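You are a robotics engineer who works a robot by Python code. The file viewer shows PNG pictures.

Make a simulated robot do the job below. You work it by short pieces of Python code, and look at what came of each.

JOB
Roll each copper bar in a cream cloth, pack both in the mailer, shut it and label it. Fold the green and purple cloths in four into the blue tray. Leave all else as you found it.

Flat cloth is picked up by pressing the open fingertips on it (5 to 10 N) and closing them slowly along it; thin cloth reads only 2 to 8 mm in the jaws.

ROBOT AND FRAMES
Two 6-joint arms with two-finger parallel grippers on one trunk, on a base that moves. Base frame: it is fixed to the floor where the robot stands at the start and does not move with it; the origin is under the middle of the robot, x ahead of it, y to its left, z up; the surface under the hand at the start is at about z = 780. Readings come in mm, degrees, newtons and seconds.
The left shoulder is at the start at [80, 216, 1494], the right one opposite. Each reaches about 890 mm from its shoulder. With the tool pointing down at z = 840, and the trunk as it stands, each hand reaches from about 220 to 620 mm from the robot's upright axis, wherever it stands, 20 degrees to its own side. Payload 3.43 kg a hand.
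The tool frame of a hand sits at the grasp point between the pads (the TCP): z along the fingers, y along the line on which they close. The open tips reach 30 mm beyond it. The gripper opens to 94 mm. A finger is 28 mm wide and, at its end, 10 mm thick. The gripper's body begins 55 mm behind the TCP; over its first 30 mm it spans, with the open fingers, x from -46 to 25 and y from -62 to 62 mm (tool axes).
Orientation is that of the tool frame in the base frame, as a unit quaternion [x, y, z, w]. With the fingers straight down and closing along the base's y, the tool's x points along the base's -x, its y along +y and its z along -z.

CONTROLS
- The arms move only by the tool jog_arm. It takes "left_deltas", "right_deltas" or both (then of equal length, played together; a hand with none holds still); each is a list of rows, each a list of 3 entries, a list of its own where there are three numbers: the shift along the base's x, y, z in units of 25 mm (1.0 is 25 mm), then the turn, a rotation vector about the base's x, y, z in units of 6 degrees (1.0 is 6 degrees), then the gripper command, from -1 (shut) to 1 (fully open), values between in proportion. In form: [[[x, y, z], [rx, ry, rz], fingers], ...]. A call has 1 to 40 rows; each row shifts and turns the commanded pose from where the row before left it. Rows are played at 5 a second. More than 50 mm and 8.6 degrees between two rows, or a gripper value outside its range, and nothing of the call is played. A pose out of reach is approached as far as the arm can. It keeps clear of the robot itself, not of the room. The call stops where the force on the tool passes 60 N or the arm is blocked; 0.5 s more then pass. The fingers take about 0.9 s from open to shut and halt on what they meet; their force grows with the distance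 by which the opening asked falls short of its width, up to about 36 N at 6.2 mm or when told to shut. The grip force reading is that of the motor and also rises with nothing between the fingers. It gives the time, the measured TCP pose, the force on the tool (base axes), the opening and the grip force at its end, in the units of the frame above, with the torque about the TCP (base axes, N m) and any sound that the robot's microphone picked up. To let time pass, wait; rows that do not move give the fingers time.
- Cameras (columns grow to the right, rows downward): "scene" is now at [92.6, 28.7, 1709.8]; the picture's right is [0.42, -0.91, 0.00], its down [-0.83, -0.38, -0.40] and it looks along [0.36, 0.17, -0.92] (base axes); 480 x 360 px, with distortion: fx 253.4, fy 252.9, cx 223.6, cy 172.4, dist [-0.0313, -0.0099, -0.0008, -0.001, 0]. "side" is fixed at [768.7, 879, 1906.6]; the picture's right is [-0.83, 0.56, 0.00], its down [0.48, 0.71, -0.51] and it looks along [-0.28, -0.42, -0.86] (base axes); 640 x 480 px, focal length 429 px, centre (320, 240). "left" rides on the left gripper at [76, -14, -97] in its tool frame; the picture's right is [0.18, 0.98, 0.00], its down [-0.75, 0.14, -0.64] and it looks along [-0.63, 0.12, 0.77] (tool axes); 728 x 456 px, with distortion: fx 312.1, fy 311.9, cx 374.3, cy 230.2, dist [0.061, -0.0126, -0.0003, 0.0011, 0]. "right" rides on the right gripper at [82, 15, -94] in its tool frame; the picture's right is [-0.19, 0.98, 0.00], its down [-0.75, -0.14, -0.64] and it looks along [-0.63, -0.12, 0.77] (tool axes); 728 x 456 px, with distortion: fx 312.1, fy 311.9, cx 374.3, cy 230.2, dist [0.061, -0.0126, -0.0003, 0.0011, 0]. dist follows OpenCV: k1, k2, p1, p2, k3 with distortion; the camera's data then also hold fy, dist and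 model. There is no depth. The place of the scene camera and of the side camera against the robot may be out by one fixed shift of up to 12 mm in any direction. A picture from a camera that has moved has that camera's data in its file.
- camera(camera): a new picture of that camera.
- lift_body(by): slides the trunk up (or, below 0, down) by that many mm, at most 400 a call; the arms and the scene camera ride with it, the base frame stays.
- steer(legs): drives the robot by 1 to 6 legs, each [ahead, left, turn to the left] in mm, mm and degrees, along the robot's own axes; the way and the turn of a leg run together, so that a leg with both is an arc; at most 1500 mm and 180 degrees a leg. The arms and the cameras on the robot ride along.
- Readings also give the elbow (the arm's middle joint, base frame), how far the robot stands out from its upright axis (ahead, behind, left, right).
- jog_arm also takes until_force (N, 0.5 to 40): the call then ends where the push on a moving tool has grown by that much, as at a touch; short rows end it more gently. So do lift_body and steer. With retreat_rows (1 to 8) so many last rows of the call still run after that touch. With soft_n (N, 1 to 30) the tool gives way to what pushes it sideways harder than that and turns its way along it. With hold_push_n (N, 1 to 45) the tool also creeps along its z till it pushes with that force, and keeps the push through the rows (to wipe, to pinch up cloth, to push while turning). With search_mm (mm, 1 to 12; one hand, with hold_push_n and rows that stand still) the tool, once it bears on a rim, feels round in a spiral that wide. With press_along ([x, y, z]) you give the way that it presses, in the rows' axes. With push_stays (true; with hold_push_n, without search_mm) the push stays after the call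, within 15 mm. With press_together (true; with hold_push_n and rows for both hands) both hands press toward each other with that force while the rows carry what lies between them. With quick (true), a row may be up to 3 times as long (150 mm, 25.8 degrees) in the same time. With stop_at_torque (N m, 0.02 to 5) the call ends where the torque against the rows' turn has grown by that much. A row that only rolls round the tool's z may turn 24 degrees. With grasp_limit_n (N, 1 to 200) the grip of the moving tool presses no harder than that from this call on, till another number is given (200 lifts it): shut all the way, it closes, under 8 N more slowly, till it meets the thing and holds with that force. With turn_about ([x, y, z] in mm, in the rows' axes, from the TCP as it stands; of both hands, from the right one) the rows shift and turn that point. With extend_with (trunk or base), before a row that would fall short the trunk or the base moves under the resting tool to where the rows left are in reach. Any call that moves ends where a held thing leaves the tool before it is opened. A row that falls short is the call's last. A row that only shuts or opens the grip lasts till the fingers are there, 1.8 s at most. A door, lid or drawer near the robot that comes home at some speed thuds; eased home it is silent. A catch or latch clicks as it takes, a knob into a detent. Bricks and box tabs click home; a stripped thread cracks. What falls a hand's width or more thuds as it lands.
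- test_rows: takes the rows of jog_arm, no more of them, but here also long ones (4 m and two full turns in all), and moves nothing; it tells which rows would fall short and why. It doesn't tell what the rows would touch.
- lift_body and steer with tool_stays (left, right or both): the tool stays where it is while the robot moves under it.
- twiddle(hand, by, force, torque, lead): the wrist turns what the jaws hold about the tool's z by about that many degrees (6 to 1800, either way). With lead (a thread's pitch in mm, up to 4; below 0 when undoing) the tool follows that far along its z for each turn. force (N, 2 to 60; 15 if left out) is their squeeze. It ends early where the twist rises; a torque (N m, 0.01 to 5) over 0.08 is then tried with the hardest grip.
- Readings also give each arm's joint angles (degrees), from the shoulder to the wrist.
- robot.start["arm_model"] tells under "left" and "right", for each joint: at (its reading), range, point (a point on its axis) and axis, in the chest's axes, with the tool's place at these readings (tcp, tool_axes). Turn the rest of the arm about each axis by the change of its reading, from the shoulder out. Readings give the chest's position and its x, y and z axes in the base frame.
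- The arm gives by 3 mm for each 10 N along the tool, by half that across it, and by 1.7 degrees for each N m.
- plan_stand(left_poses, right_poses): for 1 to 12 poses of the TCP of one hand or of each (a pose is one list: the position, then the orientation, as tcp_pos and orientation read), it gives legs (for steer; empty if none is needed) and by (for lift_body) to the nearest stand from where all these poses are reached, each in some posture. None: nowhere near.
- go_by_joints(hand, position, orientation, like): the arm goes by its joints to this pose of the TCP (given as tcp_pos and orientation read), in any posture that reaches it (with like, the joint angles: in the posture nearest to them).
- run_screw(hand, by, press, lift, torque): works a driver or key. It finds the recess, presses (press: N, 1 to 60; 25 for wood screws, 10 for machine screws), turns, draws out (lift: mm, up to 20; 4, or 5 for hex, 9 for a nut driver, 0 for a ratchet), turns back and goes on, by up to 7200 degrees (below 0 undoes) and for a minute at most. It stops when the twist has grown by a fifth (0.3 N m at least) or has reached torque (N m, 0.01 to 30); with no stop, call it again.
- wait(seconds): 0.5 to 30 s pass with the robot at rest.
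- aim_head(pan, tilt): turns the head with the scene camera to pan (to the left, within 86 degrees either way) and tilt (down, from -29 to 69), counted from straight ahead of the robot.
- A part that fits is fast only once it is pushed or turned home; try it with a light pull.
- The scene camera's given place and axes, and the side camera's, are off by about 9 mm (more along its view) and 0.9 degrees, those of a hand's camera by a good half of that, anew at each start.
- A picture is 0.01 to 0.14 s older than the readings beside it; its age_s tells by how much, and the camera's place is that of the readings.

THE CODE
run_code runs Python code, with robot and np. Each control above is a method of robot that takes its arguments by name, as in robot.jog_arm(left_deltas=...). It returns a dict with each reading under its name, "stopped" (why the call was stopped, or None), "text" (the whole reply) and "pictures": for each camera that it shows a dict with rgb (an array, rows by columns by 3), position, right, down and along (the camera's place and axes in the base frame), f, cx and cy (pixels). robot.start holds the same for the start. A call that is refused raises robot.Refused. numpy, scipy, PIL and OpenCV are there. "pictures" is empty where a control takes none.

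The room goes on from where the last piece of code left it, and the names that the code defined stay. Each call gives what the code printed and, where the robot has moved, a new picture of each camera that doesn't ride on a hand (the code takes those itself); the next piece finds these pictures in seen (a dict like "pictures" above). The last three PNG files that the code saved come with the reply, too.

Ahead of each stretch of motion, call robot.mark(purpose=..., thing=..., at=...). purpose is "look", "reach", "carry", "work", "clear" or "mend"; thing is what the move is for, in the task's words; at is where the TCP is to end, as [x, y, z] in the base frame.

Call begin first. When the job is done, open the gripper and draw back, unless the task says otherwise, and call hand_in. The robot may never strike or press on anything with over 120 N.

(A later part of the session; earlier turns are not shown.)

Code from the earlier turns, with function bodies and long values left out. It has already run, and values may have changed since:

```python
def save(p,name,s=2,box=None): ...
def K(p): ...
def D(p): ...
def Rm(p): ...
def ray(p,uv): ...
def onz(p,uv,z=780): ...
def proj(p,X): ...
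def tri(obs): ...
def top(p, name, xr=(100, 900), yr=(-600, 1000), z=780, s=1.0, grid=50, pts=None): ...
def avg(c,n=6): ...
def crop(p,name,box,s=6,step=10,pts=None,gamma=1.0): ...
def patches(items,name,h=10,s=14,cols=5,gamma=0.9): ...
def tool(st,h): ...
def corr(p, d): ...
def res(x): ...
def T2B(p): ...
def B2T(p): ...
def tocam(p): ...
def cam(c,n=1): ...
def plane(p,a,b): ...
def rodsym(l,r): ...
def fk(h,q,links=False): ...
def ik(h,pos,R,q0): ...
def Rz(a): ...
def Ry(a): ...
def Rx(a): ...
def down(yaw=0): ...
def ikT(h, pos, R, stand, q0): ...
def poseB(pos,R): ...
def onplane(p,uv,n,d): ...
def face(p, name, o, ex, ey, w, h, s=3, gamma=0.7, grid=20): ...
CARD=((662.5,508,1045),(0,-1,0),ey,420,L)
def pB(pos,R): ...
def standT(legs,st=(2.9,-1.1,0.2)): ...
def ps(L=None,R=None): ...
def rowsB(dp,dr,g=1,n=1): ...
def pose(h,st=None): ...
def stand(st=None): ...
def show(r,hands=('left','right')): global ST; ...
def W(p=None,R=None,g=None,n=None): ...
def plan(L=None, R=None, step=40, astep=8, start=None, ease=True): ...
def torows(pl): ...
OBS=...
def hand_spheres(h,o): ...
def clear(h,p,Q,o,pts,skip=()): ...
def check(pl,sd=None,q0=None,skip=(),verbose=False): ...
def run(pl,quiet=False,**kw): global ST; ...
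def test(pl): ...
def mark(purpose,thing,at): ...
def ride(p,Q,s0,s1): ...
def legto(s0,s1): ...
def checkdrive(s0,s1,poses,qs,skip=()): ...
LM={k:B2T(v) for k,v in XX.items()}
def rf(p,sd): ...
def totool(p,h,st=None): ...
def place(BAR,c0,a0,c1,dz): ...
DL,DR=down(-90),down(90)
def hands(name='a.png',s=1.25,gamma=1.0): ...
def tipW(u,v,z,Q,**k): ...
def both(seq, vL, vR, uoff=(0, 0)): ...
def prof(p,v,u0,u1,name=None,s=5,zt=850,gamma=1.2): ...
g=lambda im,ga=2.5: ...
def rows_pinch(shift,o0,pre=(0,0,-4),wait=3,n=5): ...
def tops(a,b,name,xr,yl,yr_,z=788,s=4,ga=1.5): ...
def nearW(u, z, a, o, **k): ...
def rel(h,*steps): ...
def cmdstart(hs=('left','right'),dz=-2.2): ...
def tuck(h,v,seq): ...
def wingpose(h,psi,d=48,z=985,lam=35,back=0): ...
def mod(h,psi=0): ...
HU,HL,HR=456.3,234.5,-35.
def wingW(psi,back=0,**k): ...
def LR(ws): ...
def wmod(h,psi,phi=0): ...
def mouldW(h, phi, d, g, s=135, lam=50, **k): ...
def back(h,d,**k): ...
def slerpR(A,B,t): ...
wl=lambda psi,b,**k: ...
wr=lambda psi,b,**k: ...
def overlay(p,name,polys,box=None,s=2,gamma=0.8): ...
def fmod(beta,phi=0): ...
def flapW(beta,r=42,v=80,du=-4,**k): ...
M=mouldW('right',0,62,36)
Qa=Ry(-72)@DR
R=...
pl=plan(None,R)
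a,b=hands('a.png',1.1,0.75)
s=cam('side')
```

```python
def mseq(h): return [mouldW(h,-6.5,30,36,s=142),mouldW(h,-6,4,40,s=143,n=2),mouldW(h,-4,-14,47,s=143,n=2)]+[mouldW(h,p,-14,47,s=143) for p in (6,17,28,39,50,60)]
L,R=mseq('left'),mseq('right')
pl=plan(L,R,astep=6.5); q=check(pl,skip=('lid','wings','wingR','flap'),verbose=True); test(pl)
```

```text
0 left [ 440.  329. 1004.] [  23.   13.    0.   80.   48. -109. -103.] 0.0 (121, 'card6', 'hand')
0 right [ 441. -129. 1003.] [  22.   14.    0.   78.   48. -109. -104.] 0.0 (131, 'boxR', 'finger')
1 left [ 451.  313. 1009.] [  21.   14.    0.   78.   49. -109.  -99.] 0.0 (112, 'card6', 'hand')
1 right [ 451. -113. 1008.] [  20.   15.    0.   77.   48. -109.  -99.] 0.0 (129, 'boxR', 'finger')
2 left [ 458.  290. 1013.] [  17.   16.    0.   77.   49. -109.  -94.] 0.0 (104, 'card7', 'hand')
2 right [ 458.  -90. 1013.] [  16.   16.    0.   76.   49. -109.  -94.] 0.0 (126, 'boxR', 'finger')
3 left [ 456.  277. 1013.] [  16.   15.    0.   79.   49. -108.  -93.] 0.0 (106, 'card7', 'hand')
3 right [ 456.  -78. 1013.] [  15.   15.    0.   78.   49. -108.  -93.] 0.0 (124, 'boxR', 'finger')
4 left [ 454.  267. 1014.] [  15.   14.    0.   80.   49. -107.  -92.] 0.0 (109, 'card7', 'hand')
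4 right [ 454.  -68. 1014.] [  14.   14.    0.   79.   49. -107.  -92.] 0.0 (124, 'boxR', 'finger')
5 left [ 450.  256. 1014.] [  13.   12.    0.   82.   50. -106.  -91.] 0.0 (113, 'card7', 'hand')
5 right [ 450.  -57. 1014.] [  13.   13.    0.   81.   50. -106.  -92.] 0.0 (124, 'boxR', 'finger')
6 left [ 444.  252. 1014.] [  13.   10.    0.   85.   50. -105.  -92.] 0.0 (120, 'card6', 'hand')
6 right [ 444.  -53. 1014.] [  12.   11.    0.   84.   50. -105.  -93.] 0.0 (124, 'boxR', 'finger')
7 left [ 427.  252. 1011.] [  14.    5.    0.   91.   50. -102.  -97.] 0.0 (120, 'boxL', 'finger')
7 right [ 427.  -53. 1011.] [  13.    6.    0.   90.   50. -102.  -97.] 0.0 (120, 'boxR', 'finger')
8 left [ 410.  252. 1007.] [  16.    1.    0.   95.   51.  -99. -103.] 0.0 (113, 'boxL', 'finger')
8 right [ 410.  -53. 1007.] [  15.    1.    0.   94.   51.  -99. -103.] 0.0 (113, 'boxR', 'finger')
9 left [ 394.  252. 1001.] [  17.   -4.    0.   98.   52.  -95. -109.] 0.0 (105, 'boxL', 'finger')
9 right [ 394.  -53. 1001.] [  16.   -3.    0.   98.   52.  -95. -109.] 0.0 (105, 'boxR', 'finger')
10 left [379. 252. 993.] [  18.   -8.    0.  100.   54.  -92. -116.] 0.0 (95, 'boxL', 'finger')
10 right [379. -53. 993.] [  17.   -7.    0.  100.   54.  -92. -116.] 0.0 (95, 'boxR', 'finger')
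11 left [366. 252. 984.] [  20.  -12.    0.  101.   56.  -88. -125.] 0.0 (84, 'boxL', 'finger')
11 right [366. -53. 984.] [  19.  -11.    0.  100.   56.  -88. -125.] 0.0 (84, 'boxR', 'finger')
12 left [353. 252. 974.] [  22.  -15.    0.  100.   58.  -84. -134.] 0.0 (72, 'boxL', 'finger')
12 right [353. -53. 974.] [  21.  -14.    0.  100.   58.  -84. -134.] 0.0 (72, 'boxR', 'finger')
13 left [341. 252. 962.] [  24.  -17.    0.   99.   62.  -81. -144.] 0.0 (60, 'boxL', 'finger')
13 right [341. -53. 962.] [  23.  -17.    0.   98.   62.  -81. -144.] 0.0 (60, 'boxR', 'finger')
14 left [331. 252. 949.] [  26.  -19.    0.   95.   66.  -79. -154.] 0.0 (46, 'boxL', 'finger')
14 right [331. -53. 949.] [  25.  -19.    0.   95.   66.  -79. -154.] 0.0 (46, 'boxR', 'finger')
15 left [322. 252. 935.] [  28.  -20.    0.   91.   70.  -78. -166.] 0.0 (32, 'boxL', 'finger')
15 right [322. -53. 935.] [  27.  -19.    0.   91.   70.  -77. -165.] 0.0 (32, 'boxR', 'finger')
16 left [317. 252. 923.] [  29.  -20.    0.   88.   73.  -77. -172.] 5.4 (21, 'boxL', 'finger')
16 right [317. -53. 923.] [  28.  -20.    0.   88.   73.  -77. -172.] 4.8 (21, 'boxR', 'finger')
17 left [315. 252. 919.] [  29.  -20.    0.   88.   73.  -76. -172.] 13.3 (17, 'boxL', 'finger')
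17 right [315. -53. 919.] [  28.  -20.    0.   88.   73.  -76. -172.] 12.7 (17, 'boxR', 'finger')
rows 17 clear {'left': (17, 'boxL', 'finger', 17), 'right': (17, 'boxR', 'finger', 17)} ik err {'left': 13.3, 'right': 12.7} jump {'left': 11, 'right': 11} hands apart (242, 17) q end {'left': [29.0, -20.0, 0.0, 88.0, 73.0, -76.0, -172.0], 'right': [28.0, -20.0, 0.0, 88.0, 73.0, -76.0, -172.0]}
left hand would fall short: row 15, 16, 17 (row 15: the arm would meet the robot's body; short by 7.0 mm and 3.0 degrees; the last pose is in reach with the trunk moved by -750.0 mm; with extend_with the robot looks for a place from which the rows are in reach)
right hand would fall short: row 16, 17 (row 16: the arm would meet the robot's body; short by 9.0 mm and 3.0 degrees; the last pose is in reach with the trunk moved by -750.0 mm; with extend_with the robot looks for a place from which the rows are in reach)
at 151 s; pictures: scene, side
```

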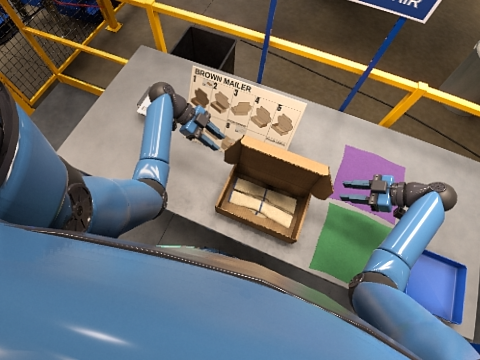

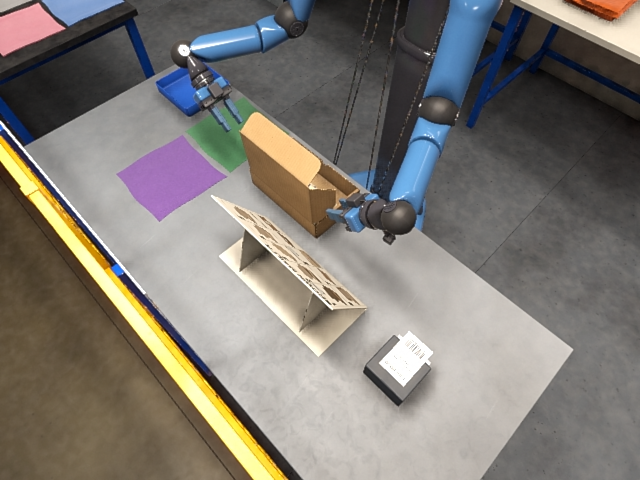

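```python
def mould2(h,phi,d,g,s=135,lam=50,lag=0,off=2.6,**k):
    sg=1 if h=='left' else -1; Q=Ry(lag)@Rx(-sg*lam)@(DL if h=='left' else DR)
    far=np.array([off,(HL if h=='left' else HR)+sg*d,s])           # leading corner of the far pad
    y=Q[:,1]*(1 if Q[0,1]>0 else -1)
    tip=far-y*g/2+14*Q[:,0]*(1 if Q[1,0]*sg>0 else -1)
    A=Ry(-phi); return W(A@(tip-30*Q[:,2])+[HU,0,861],A@Q,g=g,**k)
def mseq(h): return [mould2(h,-6.5,30,36,s=140),mould2(h,-6,4,40,s=140,n=2),mould2(h,-4,-14,47,s=140,n=2)]+[mould2(h,p,-14,47,s=140-lg*.3,lag=lg,off=2.6+lg*.25) for p,lg in ((6,0),(17,1),(28,3),(39,6),(50,9),(61,13))]
L,R=mseq('left'),mseq('right')
pl=plan(L,R,astep=6); q=check(pl,skip=('lid','wings','wingR','flap')); test(pl)
```

```text
rows 16 clear {'left': (18, 'boxL', 'finger', 16), 'right': (18, 'boxR', 'finger', 16)} ik err {'left': 0, 'right': 0} jump {'left': 10, 'right': 10} hands apart (246, 16) q end {'left': [28.0, -19.0, 0.0, 90.0, 67.0, -78.0, -161.0], 'right': [27.0, -19.0, 0.0, 89.0, 67.0, -78.0, -161.0]}
every row is in reach
at 151 s; pictures: scene, side
```

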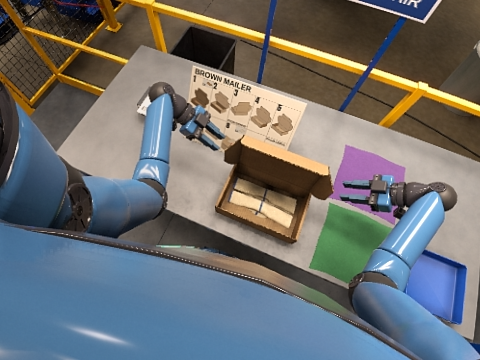

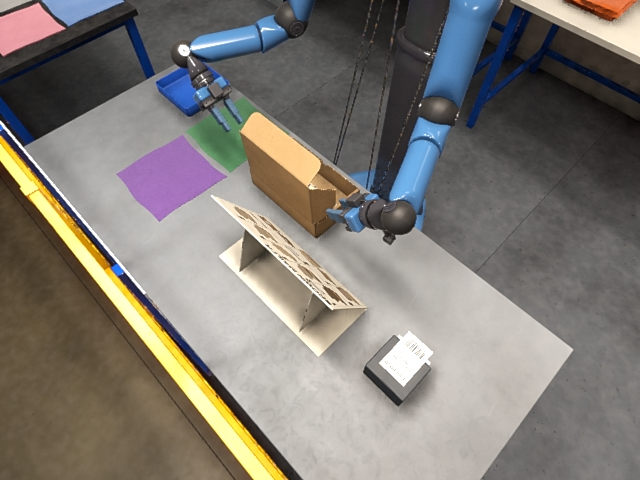

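```python
mark('work','mailer',L[-1]['p'])
pl=plan(L[:3],R[:3],astep=6); r=run(pl)
a,b=hands('a.png',1.1,0.75)
s=cam('side'); overlay(s,'b.png',[wmod('left',108,-3)],(200,80,400,260),s=5)
sc=cam('scene'); overlay(sc,'c.png',[wmod('left',108,-3),wmod('right',108,-3)],(190,110,370,250),s=6)
```

```text
t=153.7 stopped=None stand=[ -42.5  101.    -0.5 1503.1]
 left: p=[ 445.5  252.9 1010.8] z=[-0.05 -0.76 -0.64] x=[-0.06  0.65 -0.76] F=[-1.8  0.  -3. ] T=[-0.22  0.    0.17] open=50.1 grip=0.3
 right: p=[ 445.4  -53.3 1010.1] z=[-0.04  0.77 -0.64] x=[-0.05 -0.64 -0.76] F=[3.  0.3 0.6] T=[0.03 0.23 0.49] open=46.8 grip=0.4
 left joints allow a turn about the tool's z of: [80.0, -260.0]
 right joints allow a turn about the tool's z of: [260.0, -80.0]
at 154 s; pictures: scene, side, a.png, b.png, c.png
```

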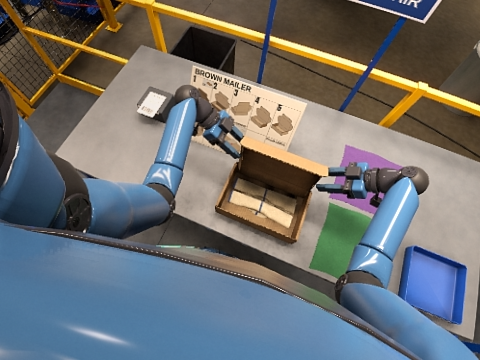

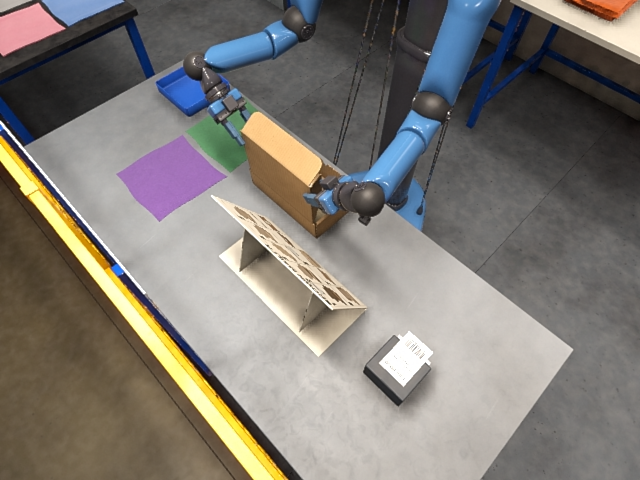

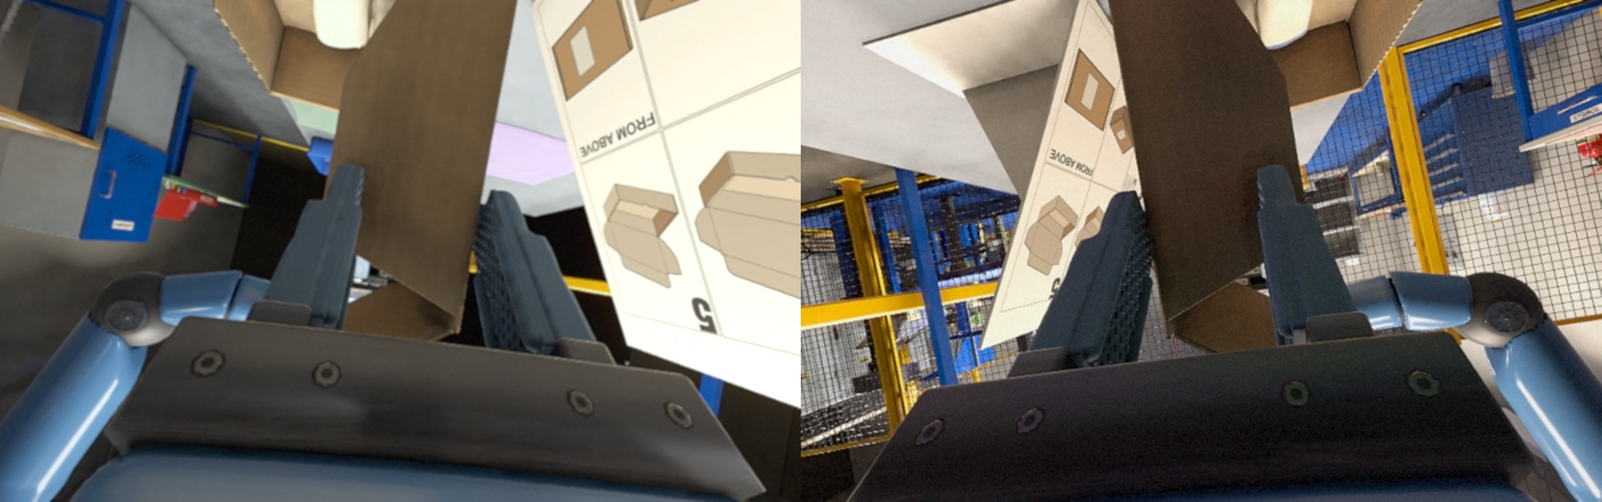

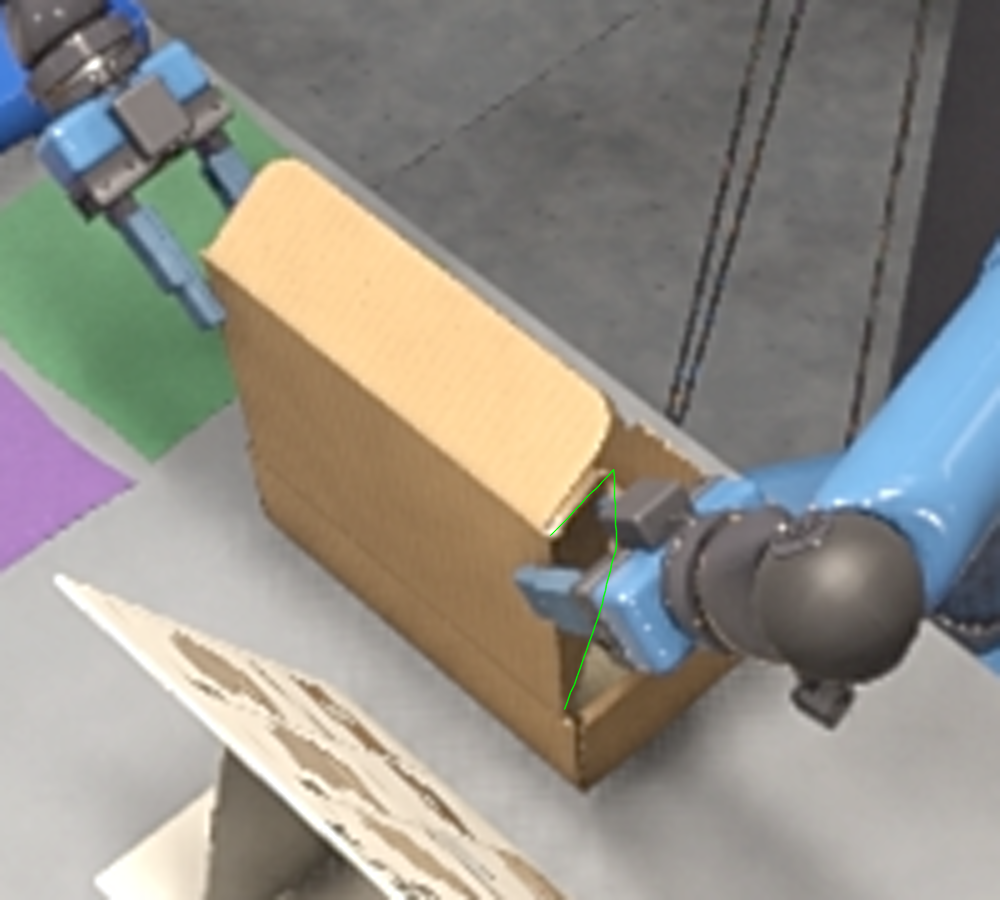

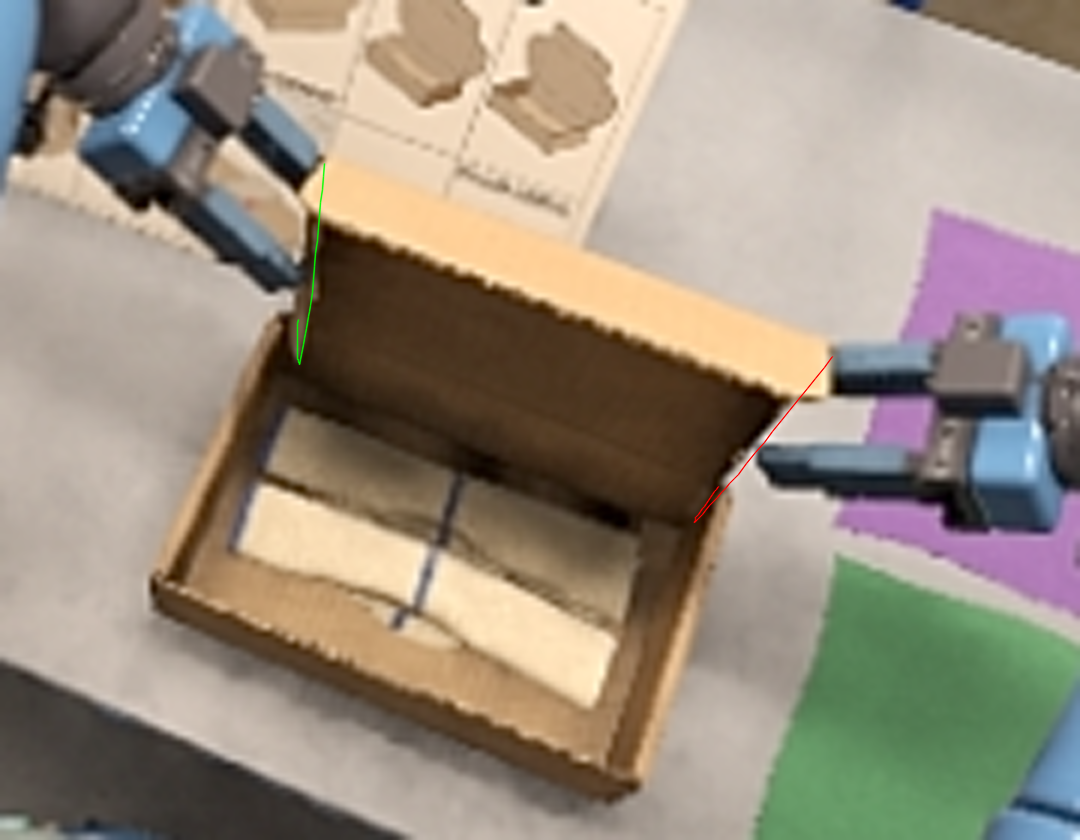

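```python
pl=plan(L[3:],R[3:],astep=5.5); r=run(pl)
a,b=hands('a.png',1.1,0.75)
s=cam('side'); overlay(s,'b.png',[wmod('left',105,61),fmod(60,61)],(230,90,430,270),s=5)
sc=cam('scene'); overlay(sc,'c.png',[fmod(60,61)],(190,130,370,270),s=6)
```

```text
t=156.6 stopped=None stand=[ -42.7  101.1   -0.5 1503.1]
 left: p=[318.2 252.2 920.4] z=[ 0.48 -0.77 -0.43] x=[ 0.57  0.64 -0.51] F=[-1.1  0.1  0.6] T=[ 0.15 -0.25  0.36] open=47.5 grip=1.9
 right: p=[317.7 -52.8 920.7] z=[ 0.48  0.76 -0.43] x=[ 0.57 -0.65 -0.51] F=[ 4.6 -0.8  0.6] T=[0.   0.06 0.49] open=46.9 grip=1.6
 left joints allow a turn about the tool's z of: [10.0, -330.0]
 right joints allow a turn about the tool's z of: [330.0, -10.0]
at 158 s; pictures: scene, side, a.png, b.png, c.png
```

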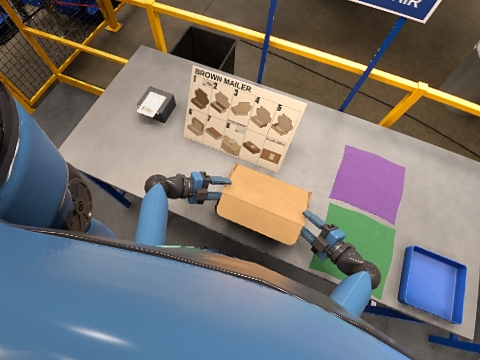

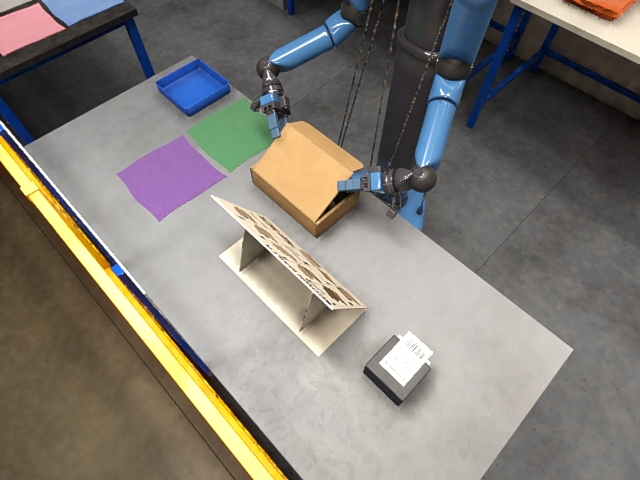

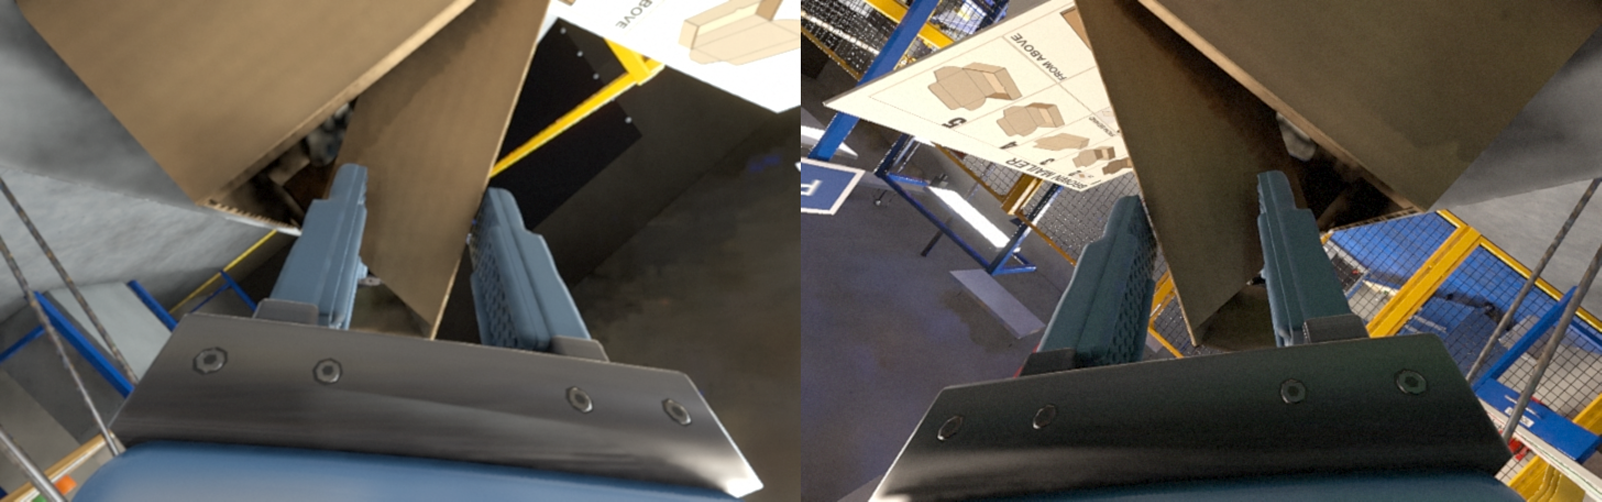

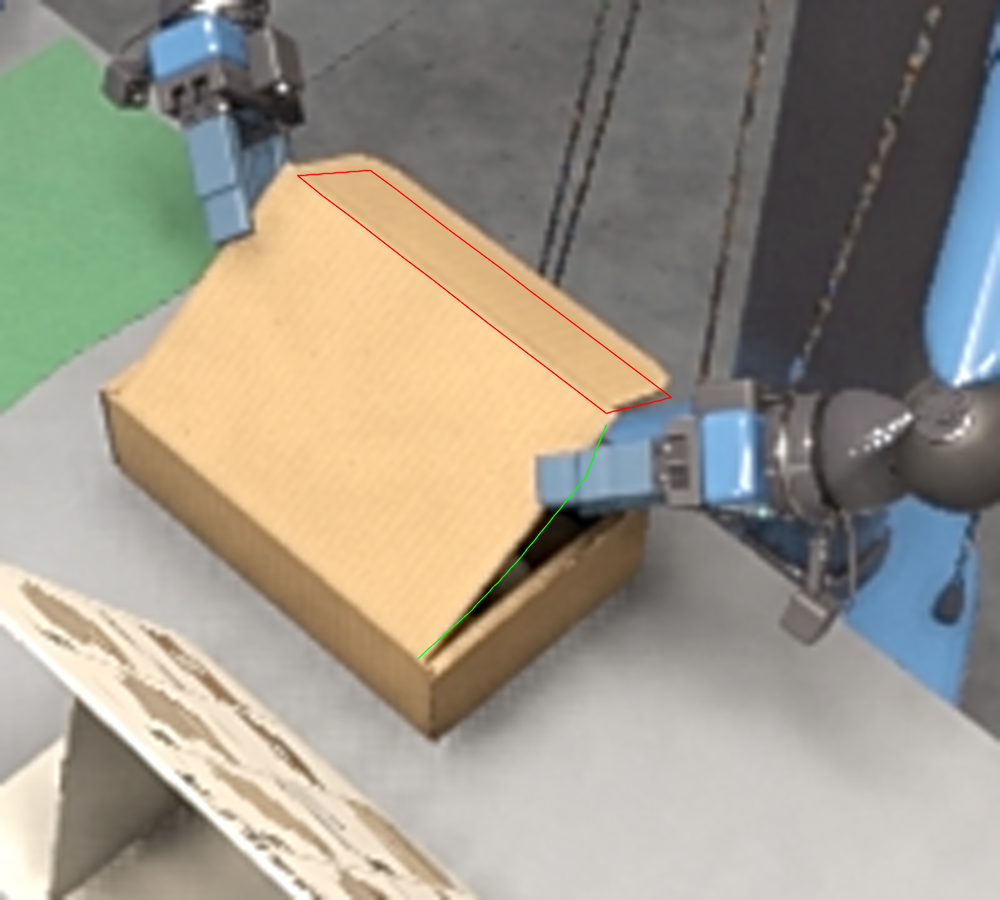

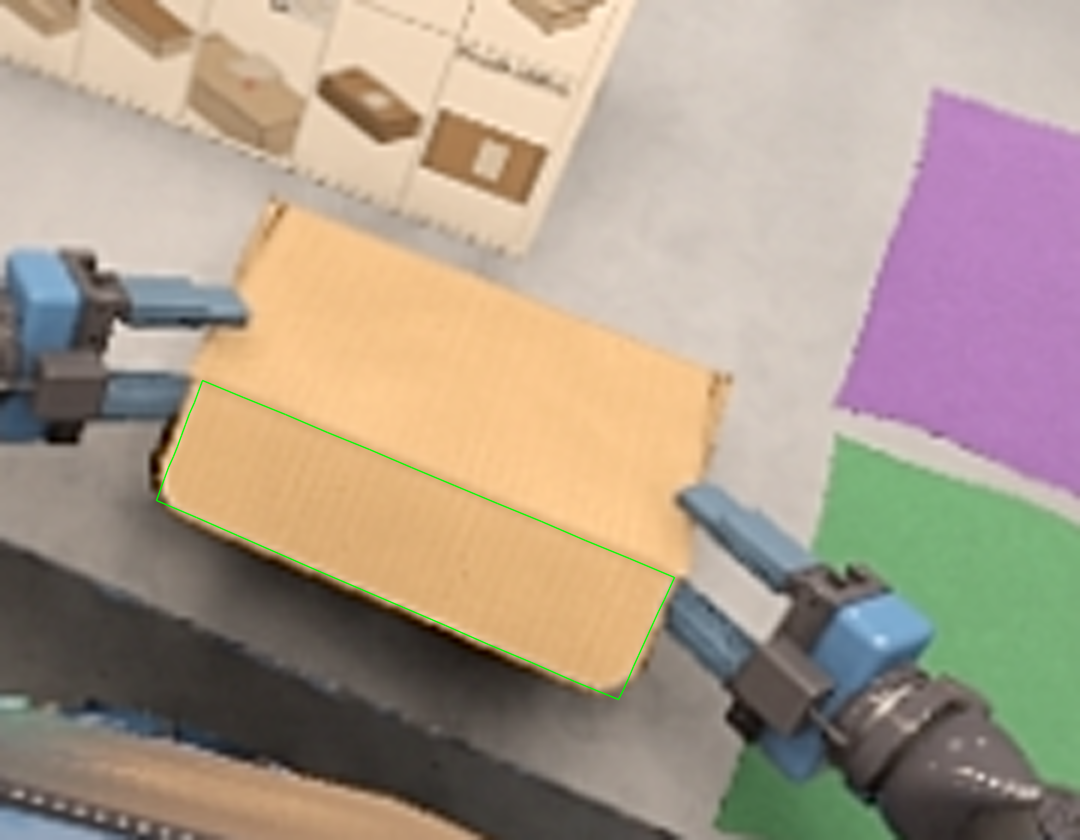

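```python
for nm,p,uvs,v0 in (('L',a,np.array([(549,5),(500,150),(470,235),(433,335)])/1.1-.5,HL+1.5),('R',b,np.array([(1080-801,5),(1130-801,160),(1165-801,260),(1195-801,343)])/1.1-.5,HR-1.5)):
    X=onplane(p,uvs,[0,1,0],v0); print(nm,X.round(1).tolist(),np.degrees(np.arctan2(X[0,0]-X[-1,0],X[-1,2]-X[0,2])))
overlay(s,'b.png',[fmod(52,58.5),fmod(60,58.5)],(270,110,380,200),s=9)
overlay(sc,'c.png',[fmod(52,58.5),fmod(60,58.5)],(205,180,315,255),s=9)
overlay(a,'a.png',[fmod(52,58.5),fmod(60,58.5)],(250,150,480,330),s=4,gamma=.6)
```

```text
L [[423.9, 236.0, 877.3], [371.6, 236.0, 909.4], [339.8, 236.0, 928.1], [302.1, 236.0, 949.3]] 59.40980674698857
R [[423.0, -36.5, 876.5], [368.4, -36.5, 911.0], [331.5, -36.5, 932.9], [300.9, -36.5, 950.4]] 58.814110770623294
at 158 s; pictures: b.png, c.png, a.png
```

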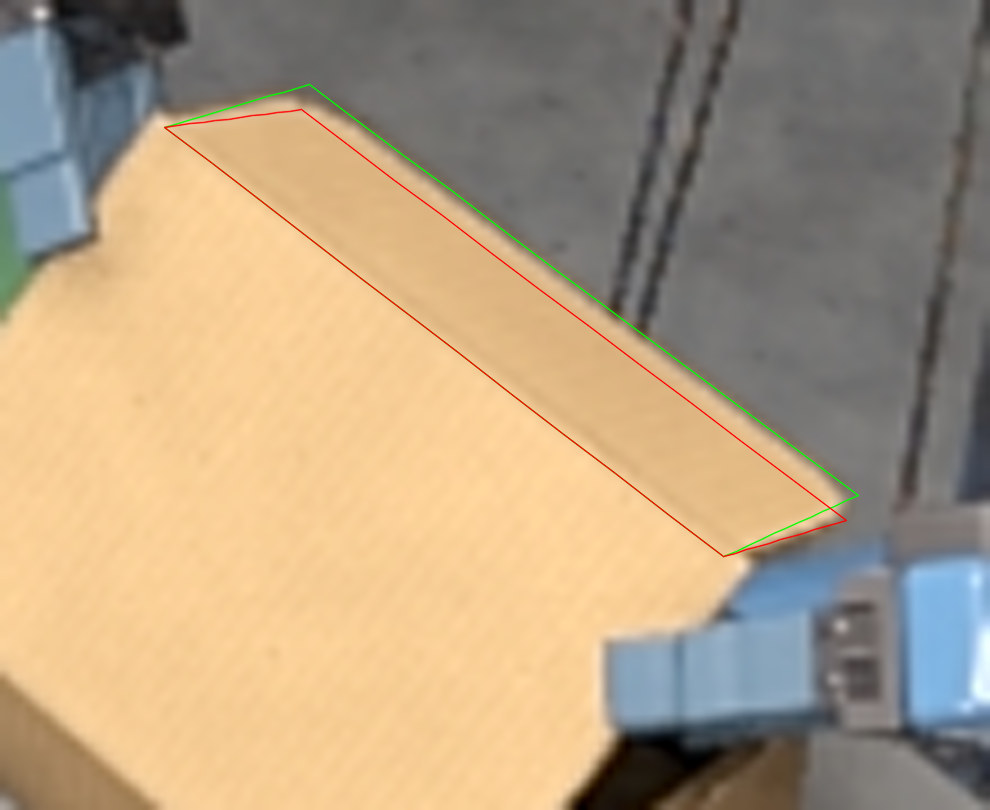

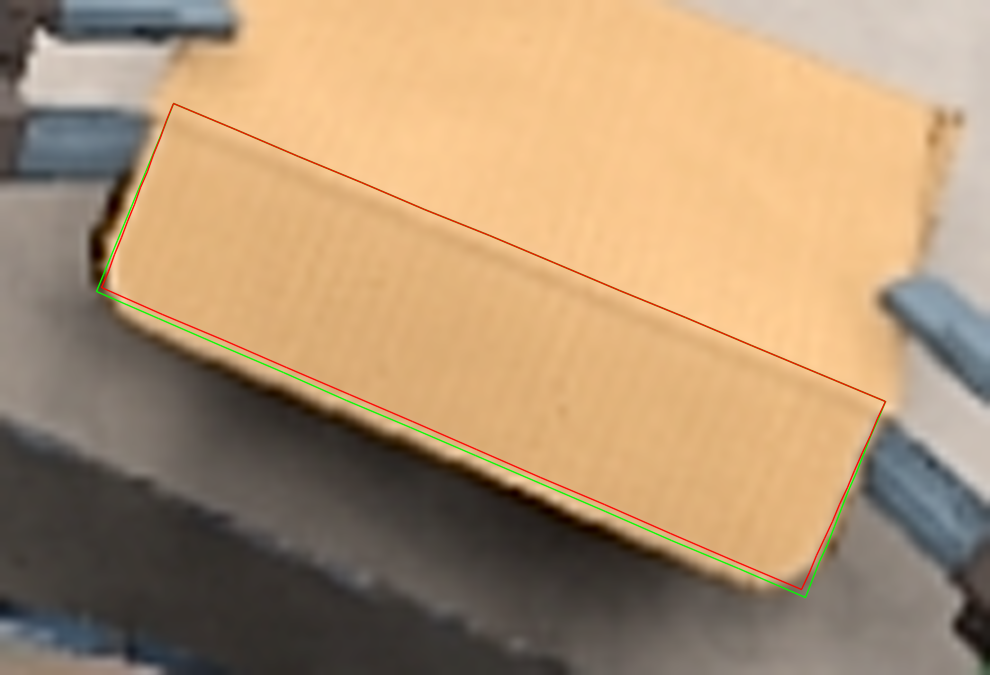

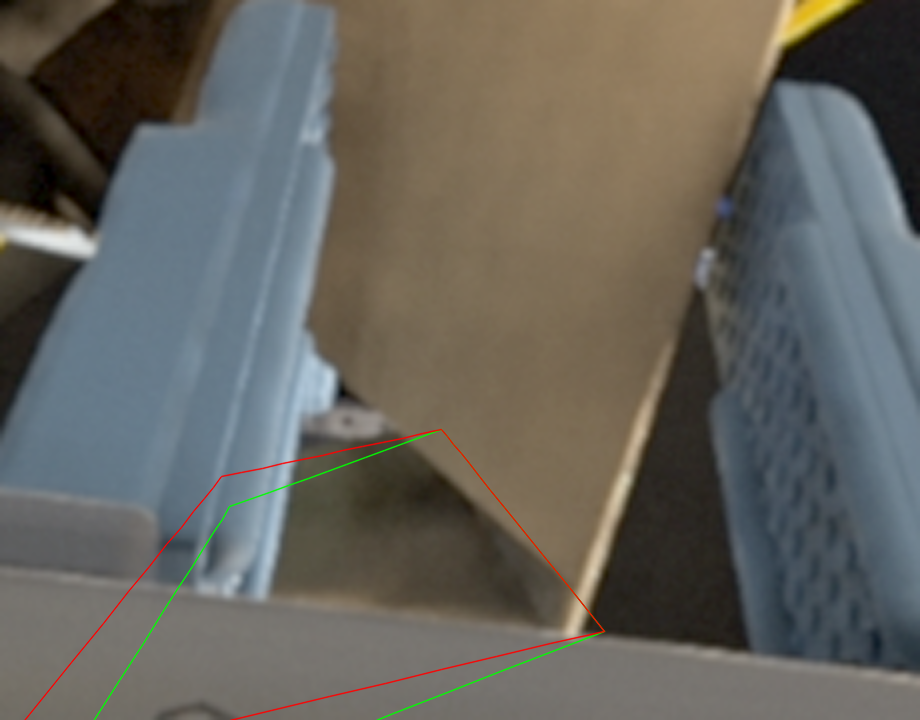

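```python
print(type(CARD), CARD if not hasattr(CARD,'shape') else CARD.shape)
print(LM)
face(a,'a.png',(480,249,900),(-1,0,0),(0,0,-1),240,130,s=5,gamma=.6)
face(b,'b.png',(240,-50,900),(1,0,0),(0,0,-1),240,130,s=5,gamma=.6)
face(sc,'c.png',*CARD,s=3) if isinstance(CARD,tuple) else None
```

```text
<class 'tuple'> ((662.5, 508, 1045), (0, -1, 0), array([-0.5 ,  0.  , -0.86]), 420, np.float64(303.15054016115494))
{'GA': array([ 219.39, -130.52,  781.3 ]), 'GC': array([ 477.32, -393.5 ,  782.2 ]), 'GD': array([ 480.59, -136.01,  781.74]), 'PA': array([ 497.54, -128.96,  781.39]), 'PB': array([ 494.54, -386.6 ,  781.57]), 'PC': array([ 755.51, -392.54,  781.7 ]), 'PD': array([ 758.88, -135.5 ,  781.53]), 'b1l': array([761.47,  28.7 , 790.6 ]), 'b1r': array([760.97, -75.87, 788.84]), 'b2l': array([ 793.31, -485.4 ,  790.4 ]), 'b2r': array([ 837.52, -578.12,  790.29]), 'baseFR': array([703.51,  89.06, 783.02]), 'boxNL': array([275.38, 245.55, 862.78]), 'boxNR': array([273.62, -49.54, 859.23]), 'c1FL': array([486.04, 607.66, 782.73]), 'c1FM': array([491.04, 485.39, 781.78]), 'c1FR': array([480.73, 363.46, 781.56]), 'c1NM': array([247.  , 489.15, 781.72]), 'c2FM': array([490.39, 774.29, 781.49]), 'c2FR': array([482.38, 652.13, 781.7 ]), 'cardTL': array([ 661.78,  507.88, 1044.22]), 'cardTR': array([ 663.42,   88.7 , 1045.2 ]), 'labFL': array([622.66, 713.14, 854.99]), 'labFR': array([622.85, 634.52, 855.9 ]), 'labNL': array([506.92, 712.36, 853.46]), 'labNR': array([506.28, 634.05, 854.4 ]), 'tblFR': array([ 917.75, -719.75,  781.94]), 'wingL': array([ 454.24,  303.15, 1008.17])}
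at 158 s; pictures: a.png, b.png, c.png
```

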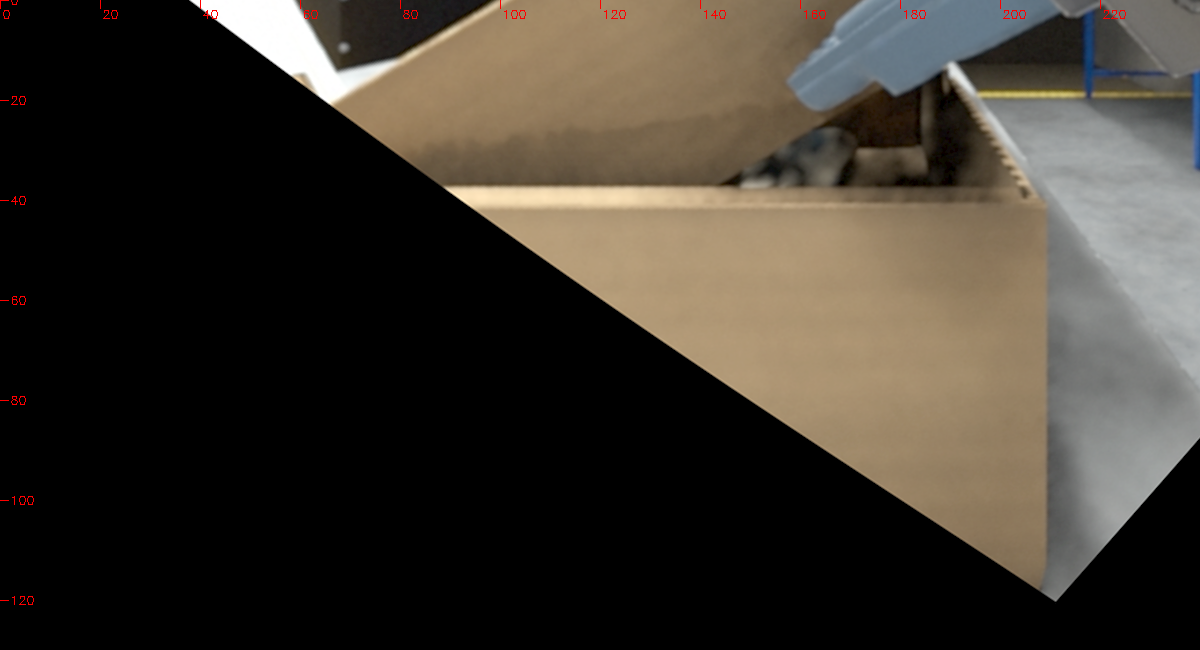

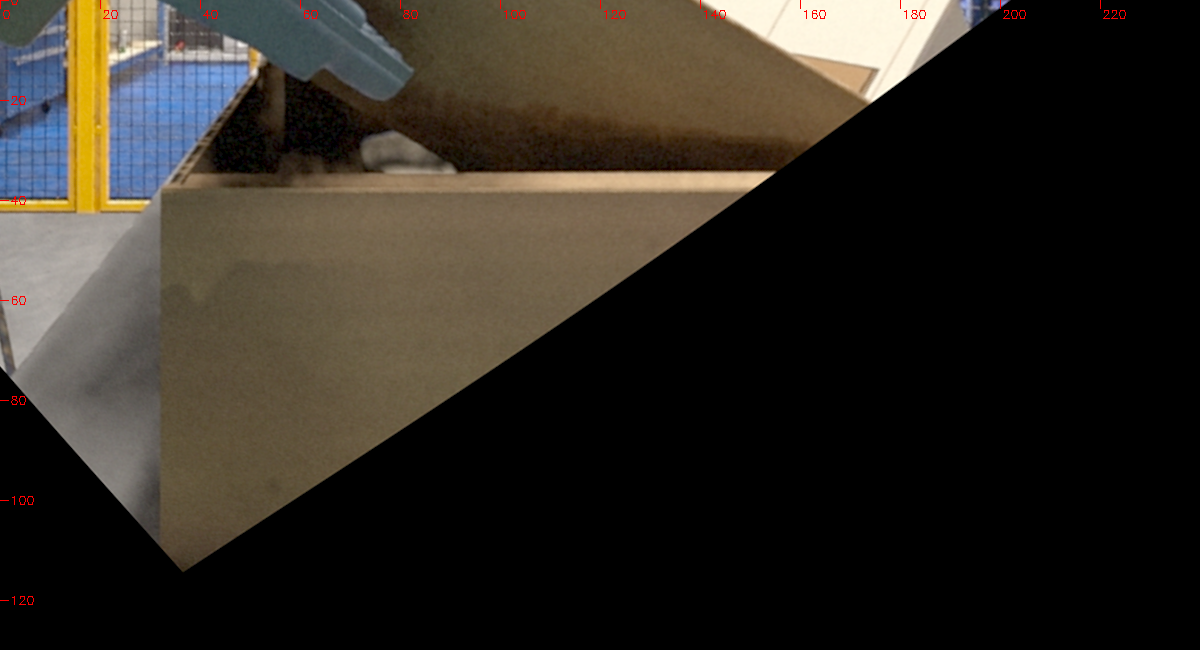

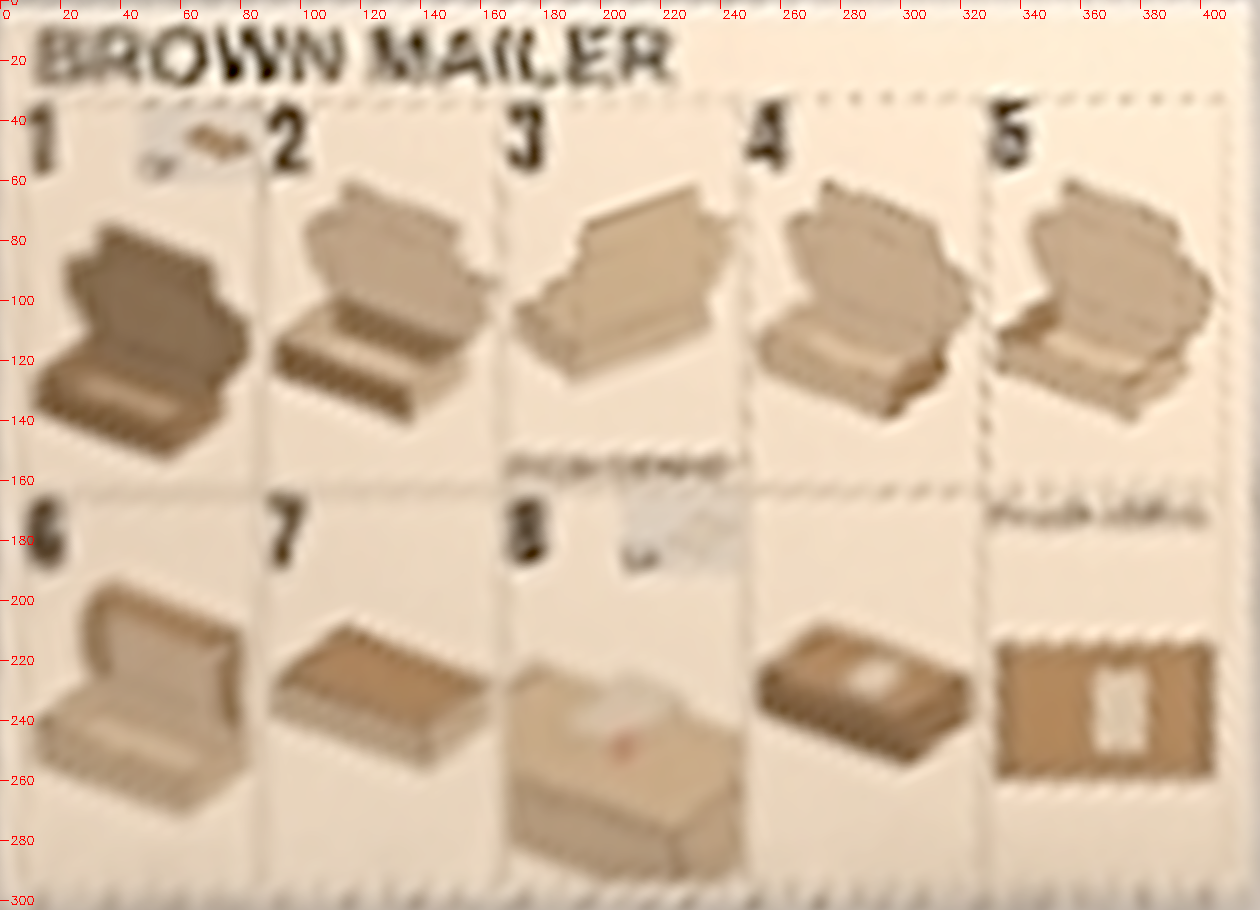

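```python
H0=np.array([456,855.]); C0=np.array([299.5,951.]); PH0=59.1
def rotH(X,phi):
    t=np.radians(phi-PH0); d=np.array(X,float)-H0
    return H0+np.array([d[0]*np.cos(t)-d[1]*np.sin(t),d[0]*np.sin(t)+d[1]*np.cos(t)])
def nearW(N,lam,o,v=95,**k):
    l=np.radians(lam); c=np.array(N)+o/2*np.array([np.cos(l),np.sin(l)]); return tipW(c[0],v,c[1],Ry(-lam)@DR,g=o,**k)
def farW(F,lam,o,v=95,**k):
    l=np.radians(lam); return nearW(np.array(F)-o*np.array([np.cos(l),np.sin(l)]),lam,o,v,**k)
def Npt(beta,r,phi=PH0):
    t=np.radians(beta+PH0); return rotH(C0+r*np.array([-np.sin(t),np.cos(t)]),phi)
for k in ('lid','wings','wingR','flap'): OBS.pop(k,None)
for i in range(9):
    u0=300+i*17.5; OBS['lid%d'%i]=((u0,-37,860),(u0+17.5,236,951-.598*(u0-299.5)))
for i in range(4):
    u0=232+i*17; z0=922+i*7.2; OBS['flap%d'%i]=((u0,-31,z0-3),(u0+17,231,z0+7.2))
p0,Q0=pose('right'); P=nearW(Npt(54,46)+[-3,9],23,72)
R=[W(p0+[-2,-26,6],Q0,n=1.3),W((292,-72,985),slerpR(Q0,P['R'],.35)),W((275,-20,1015),slerpR(Q0,P['R'],.75),g=66),W((272,65,1005),P['R'],g=72),P]
pl=plan(None,R); q=check(pl,verbose=True); test(pl)
R2=[nearW(Npt(bb,rr),23,o,n=1.3) for bb,rr,o in ((54,46,72),(65,43,66),(78,40,58),(90,37,50),(102,34,43),(112,32,37))]
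R3=[nearW(Npt(112,32,ph),23+ph-PH0,37,n=1.5) for ph in (65,72.5)]
F0=C0+34*np.array([.858,-.5135])
R4=[farW(rotH(F0,76),28,56,n=2),farW(rotH(F0,83),22,60,n=1.5),farW(rotH(F0,90),20,60,n=2)]
pl2=plan(None,R2+R3+R4,start={'right':(P['p'],P['R'],72)}); check(pl2,q0=q,skip=[k for k in OBS if k[:3] in('lid','fla')],verbose=True); print(rotH(F0,90))
```

```text
0 right [318. -53. 921.] [  27.  -19.    0.   90.   67.  -77. -161.] 0.0 (-5, 'lid0', 'finger')
1 right [317. -64. 921.] [  29.  -18.    0.   89.   66.  -80. -162.] 0.0 (-3, 'lid0', 'finger')
2 right [316. -79. 927.] [  33.  -18.    0.   90.   65.  -83. -162.] 0.0 (12, 'lid0', 'finger')
3 right [309. -78. 945.] [  31.  -23.    0.  101.   60.  -79. -154.] 0.0 (13, 'lid0', 'finger')
4 right [298. -75. 972.] [  27.  -28.    0.  112.   52.  -76. -144.] 0.0 (17, 'lid0', 'finger')
5 right [289. -70. 990.] [  21.  -32.    0.  121.   44.  -71. -132.] 0.0 (17, 'flap3', 'finger')
6 right [ 283.  -56. 1003.] [   8.  -34.    0.  127.   31.  -66. -115.] 0.0 (21, 'flap3', 'finger')
7 right [ 277.  -36. 1013.] [ -9. -35.   0. 131.  14. -64. -92.] 0.0 (24, 'flap2', 'finger')
8 right [ 274.  -11. 1015.] [-25. -32.   0. 132.  -1. -70. -70.] 0.0 (28, 'flap2', 'finger')
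9 right [ 273.   26. 1012.] [-40. -26.   0. 129. -12. -79. -53.] 0.0 (28, 'flap2', 'finger')
10 right [ 272.   64. 1005.] [-49. -18.   0. 123. -17. -89. -43.] 0.0 (25, 'flap1', 'finger')
11 right [274.  87. 992.] [-52. -15.   0. 119. -18. -89. -40.] 0.0 (11, 'flap1', 'finger')
12 right [276.  95. 984.] [-53. -14.   0. 116. -18. -88. -39.] 0.0 (3, 'flap1', 'finger')
rows 12 clear {'left': (-5, 'lid0', 'finger', 0), 'right': (-5, 'lid0', 'finger', 0)} ik err {'left': 0, 'right': 0} jump {'left': 0, 'right': 24} hands apart (122, 12) q end {'right': [-53.0, -14.0, 0.0, 116.0, -18.0, -88.0, -39.0]}
right hand would fall short: row 2, 3, 4, 5, 6, 7, 8 (row 2: the arm would meet the robot's body; short by 9.0 mm and 0.0 degrees; another posture of the arm reaches the last pose; with extend_with the robot looks for a place from which the rows are in reach)
0 right [276.  95. 984.] [-53. -14.   0. 116. -18. -88. -39.] 0.0 (82, 'boxF', 'finger')
1 right [276.  95. 981.] [-53. -14.   0. 116. -18. -87. -39.] 0.0 (79, 'boxF', 'finger')
2 right [279.  95. 974.] [-53. -14.   0. 114. -18. -86. -39.] 0.0 (73, 'boxF', 'finger')
3 right [282.  95. 969.] [-52. -14.   0. 113. -18. -85. -39.] 0.0 (67, 'boxF', 'finger')
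4 right [285.  95. 964.] [-52. -14.   0. 112. -18. -84. -39.] 0.0 (62, 'boxF', 'finger')
5 right [288.  95. 960.] [-51. -13.   0. 111. -18. -83. -40.] 0.0 (58, 'boxF', 'finger')
6 right [291.  95. 957.] [-51. -13.   0. 110. -18. -82. -40.] 0.0 (56, 'boxF', 'finger')
7 right [295.  95. 955.] [-50. -13.   0. 110. -17. -82. -40.] 0.0 (55, 'boxF', 'finger')
8 right [298.  95. 955.] [-50. -12.   0. 109. -17. -82. -41.] 0.0 (56, 'boxF', 'finger')
9 right [300.  95. 954.] [-49. -12.   0. 109. -18. -81. -41.] 0.0 (57, 'boxF', 'finger')
10 right [294.  95. 945.] [-52. -14.   0. 108. -21. -77. -37.] 0.0 (46, 'boxF', 'finger')
11 right [288.  95. 931.] [-56. -15.   0. 105. -26. -73. -31.] 0.0 (31, 'boxF', 'finger')
12 right [282.  95. 916.] [-59. -17.   0. 102. -32. -69. -24.] 0.0 (16, 'boxF', 'finger')
13 right [277.  95. 911.] [-59. -16.   0. 102. -30. -69. -25.] 0.0 (10, 'boxF', 'finger')
14 right [273.  95. 908.] [-57. -16.   0. 102. -25. -71. -28.] 0.0 (13, 'boxF', 'finger')
15 right [270.  95. 901.] [-55. -15.   0. 101. -22. -72. -31.] 0.0 (18, 'boxF', 'finger')
16 right [269.  95. 891.] [-54. -14.   0.  99. -18. -73. -33.] 0.0 (22, 'boxF', 'finger')
17 right [268.  95. 883.] [-53. -13.   0.  98. -17. -72. -34.] 0.0 (24, 'boxF', 'finger')
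18 right [268.  95. 877.] [-53. -13.   0.  97. -17. -72. -34.] 0.0 (24, 'boxF', 'finger')
19 right [268.  95. 875.] [-53. -13.   0.  96. -17. -71. -34.] 0.0 (24, 'boxF', 'finger')
rows 19 clear {'right': (10, 'boxF', 'finger', 13)} ik err {'right': 0} jump {'right': 7} hands apart (1000000000.0, 0) q end {'right': [-53.0, -13.0, 0.0, 96.0, -17.0, -71.0, -34.0]}
[306.41 857.01]
at 159 s; pictures: scene, side
```

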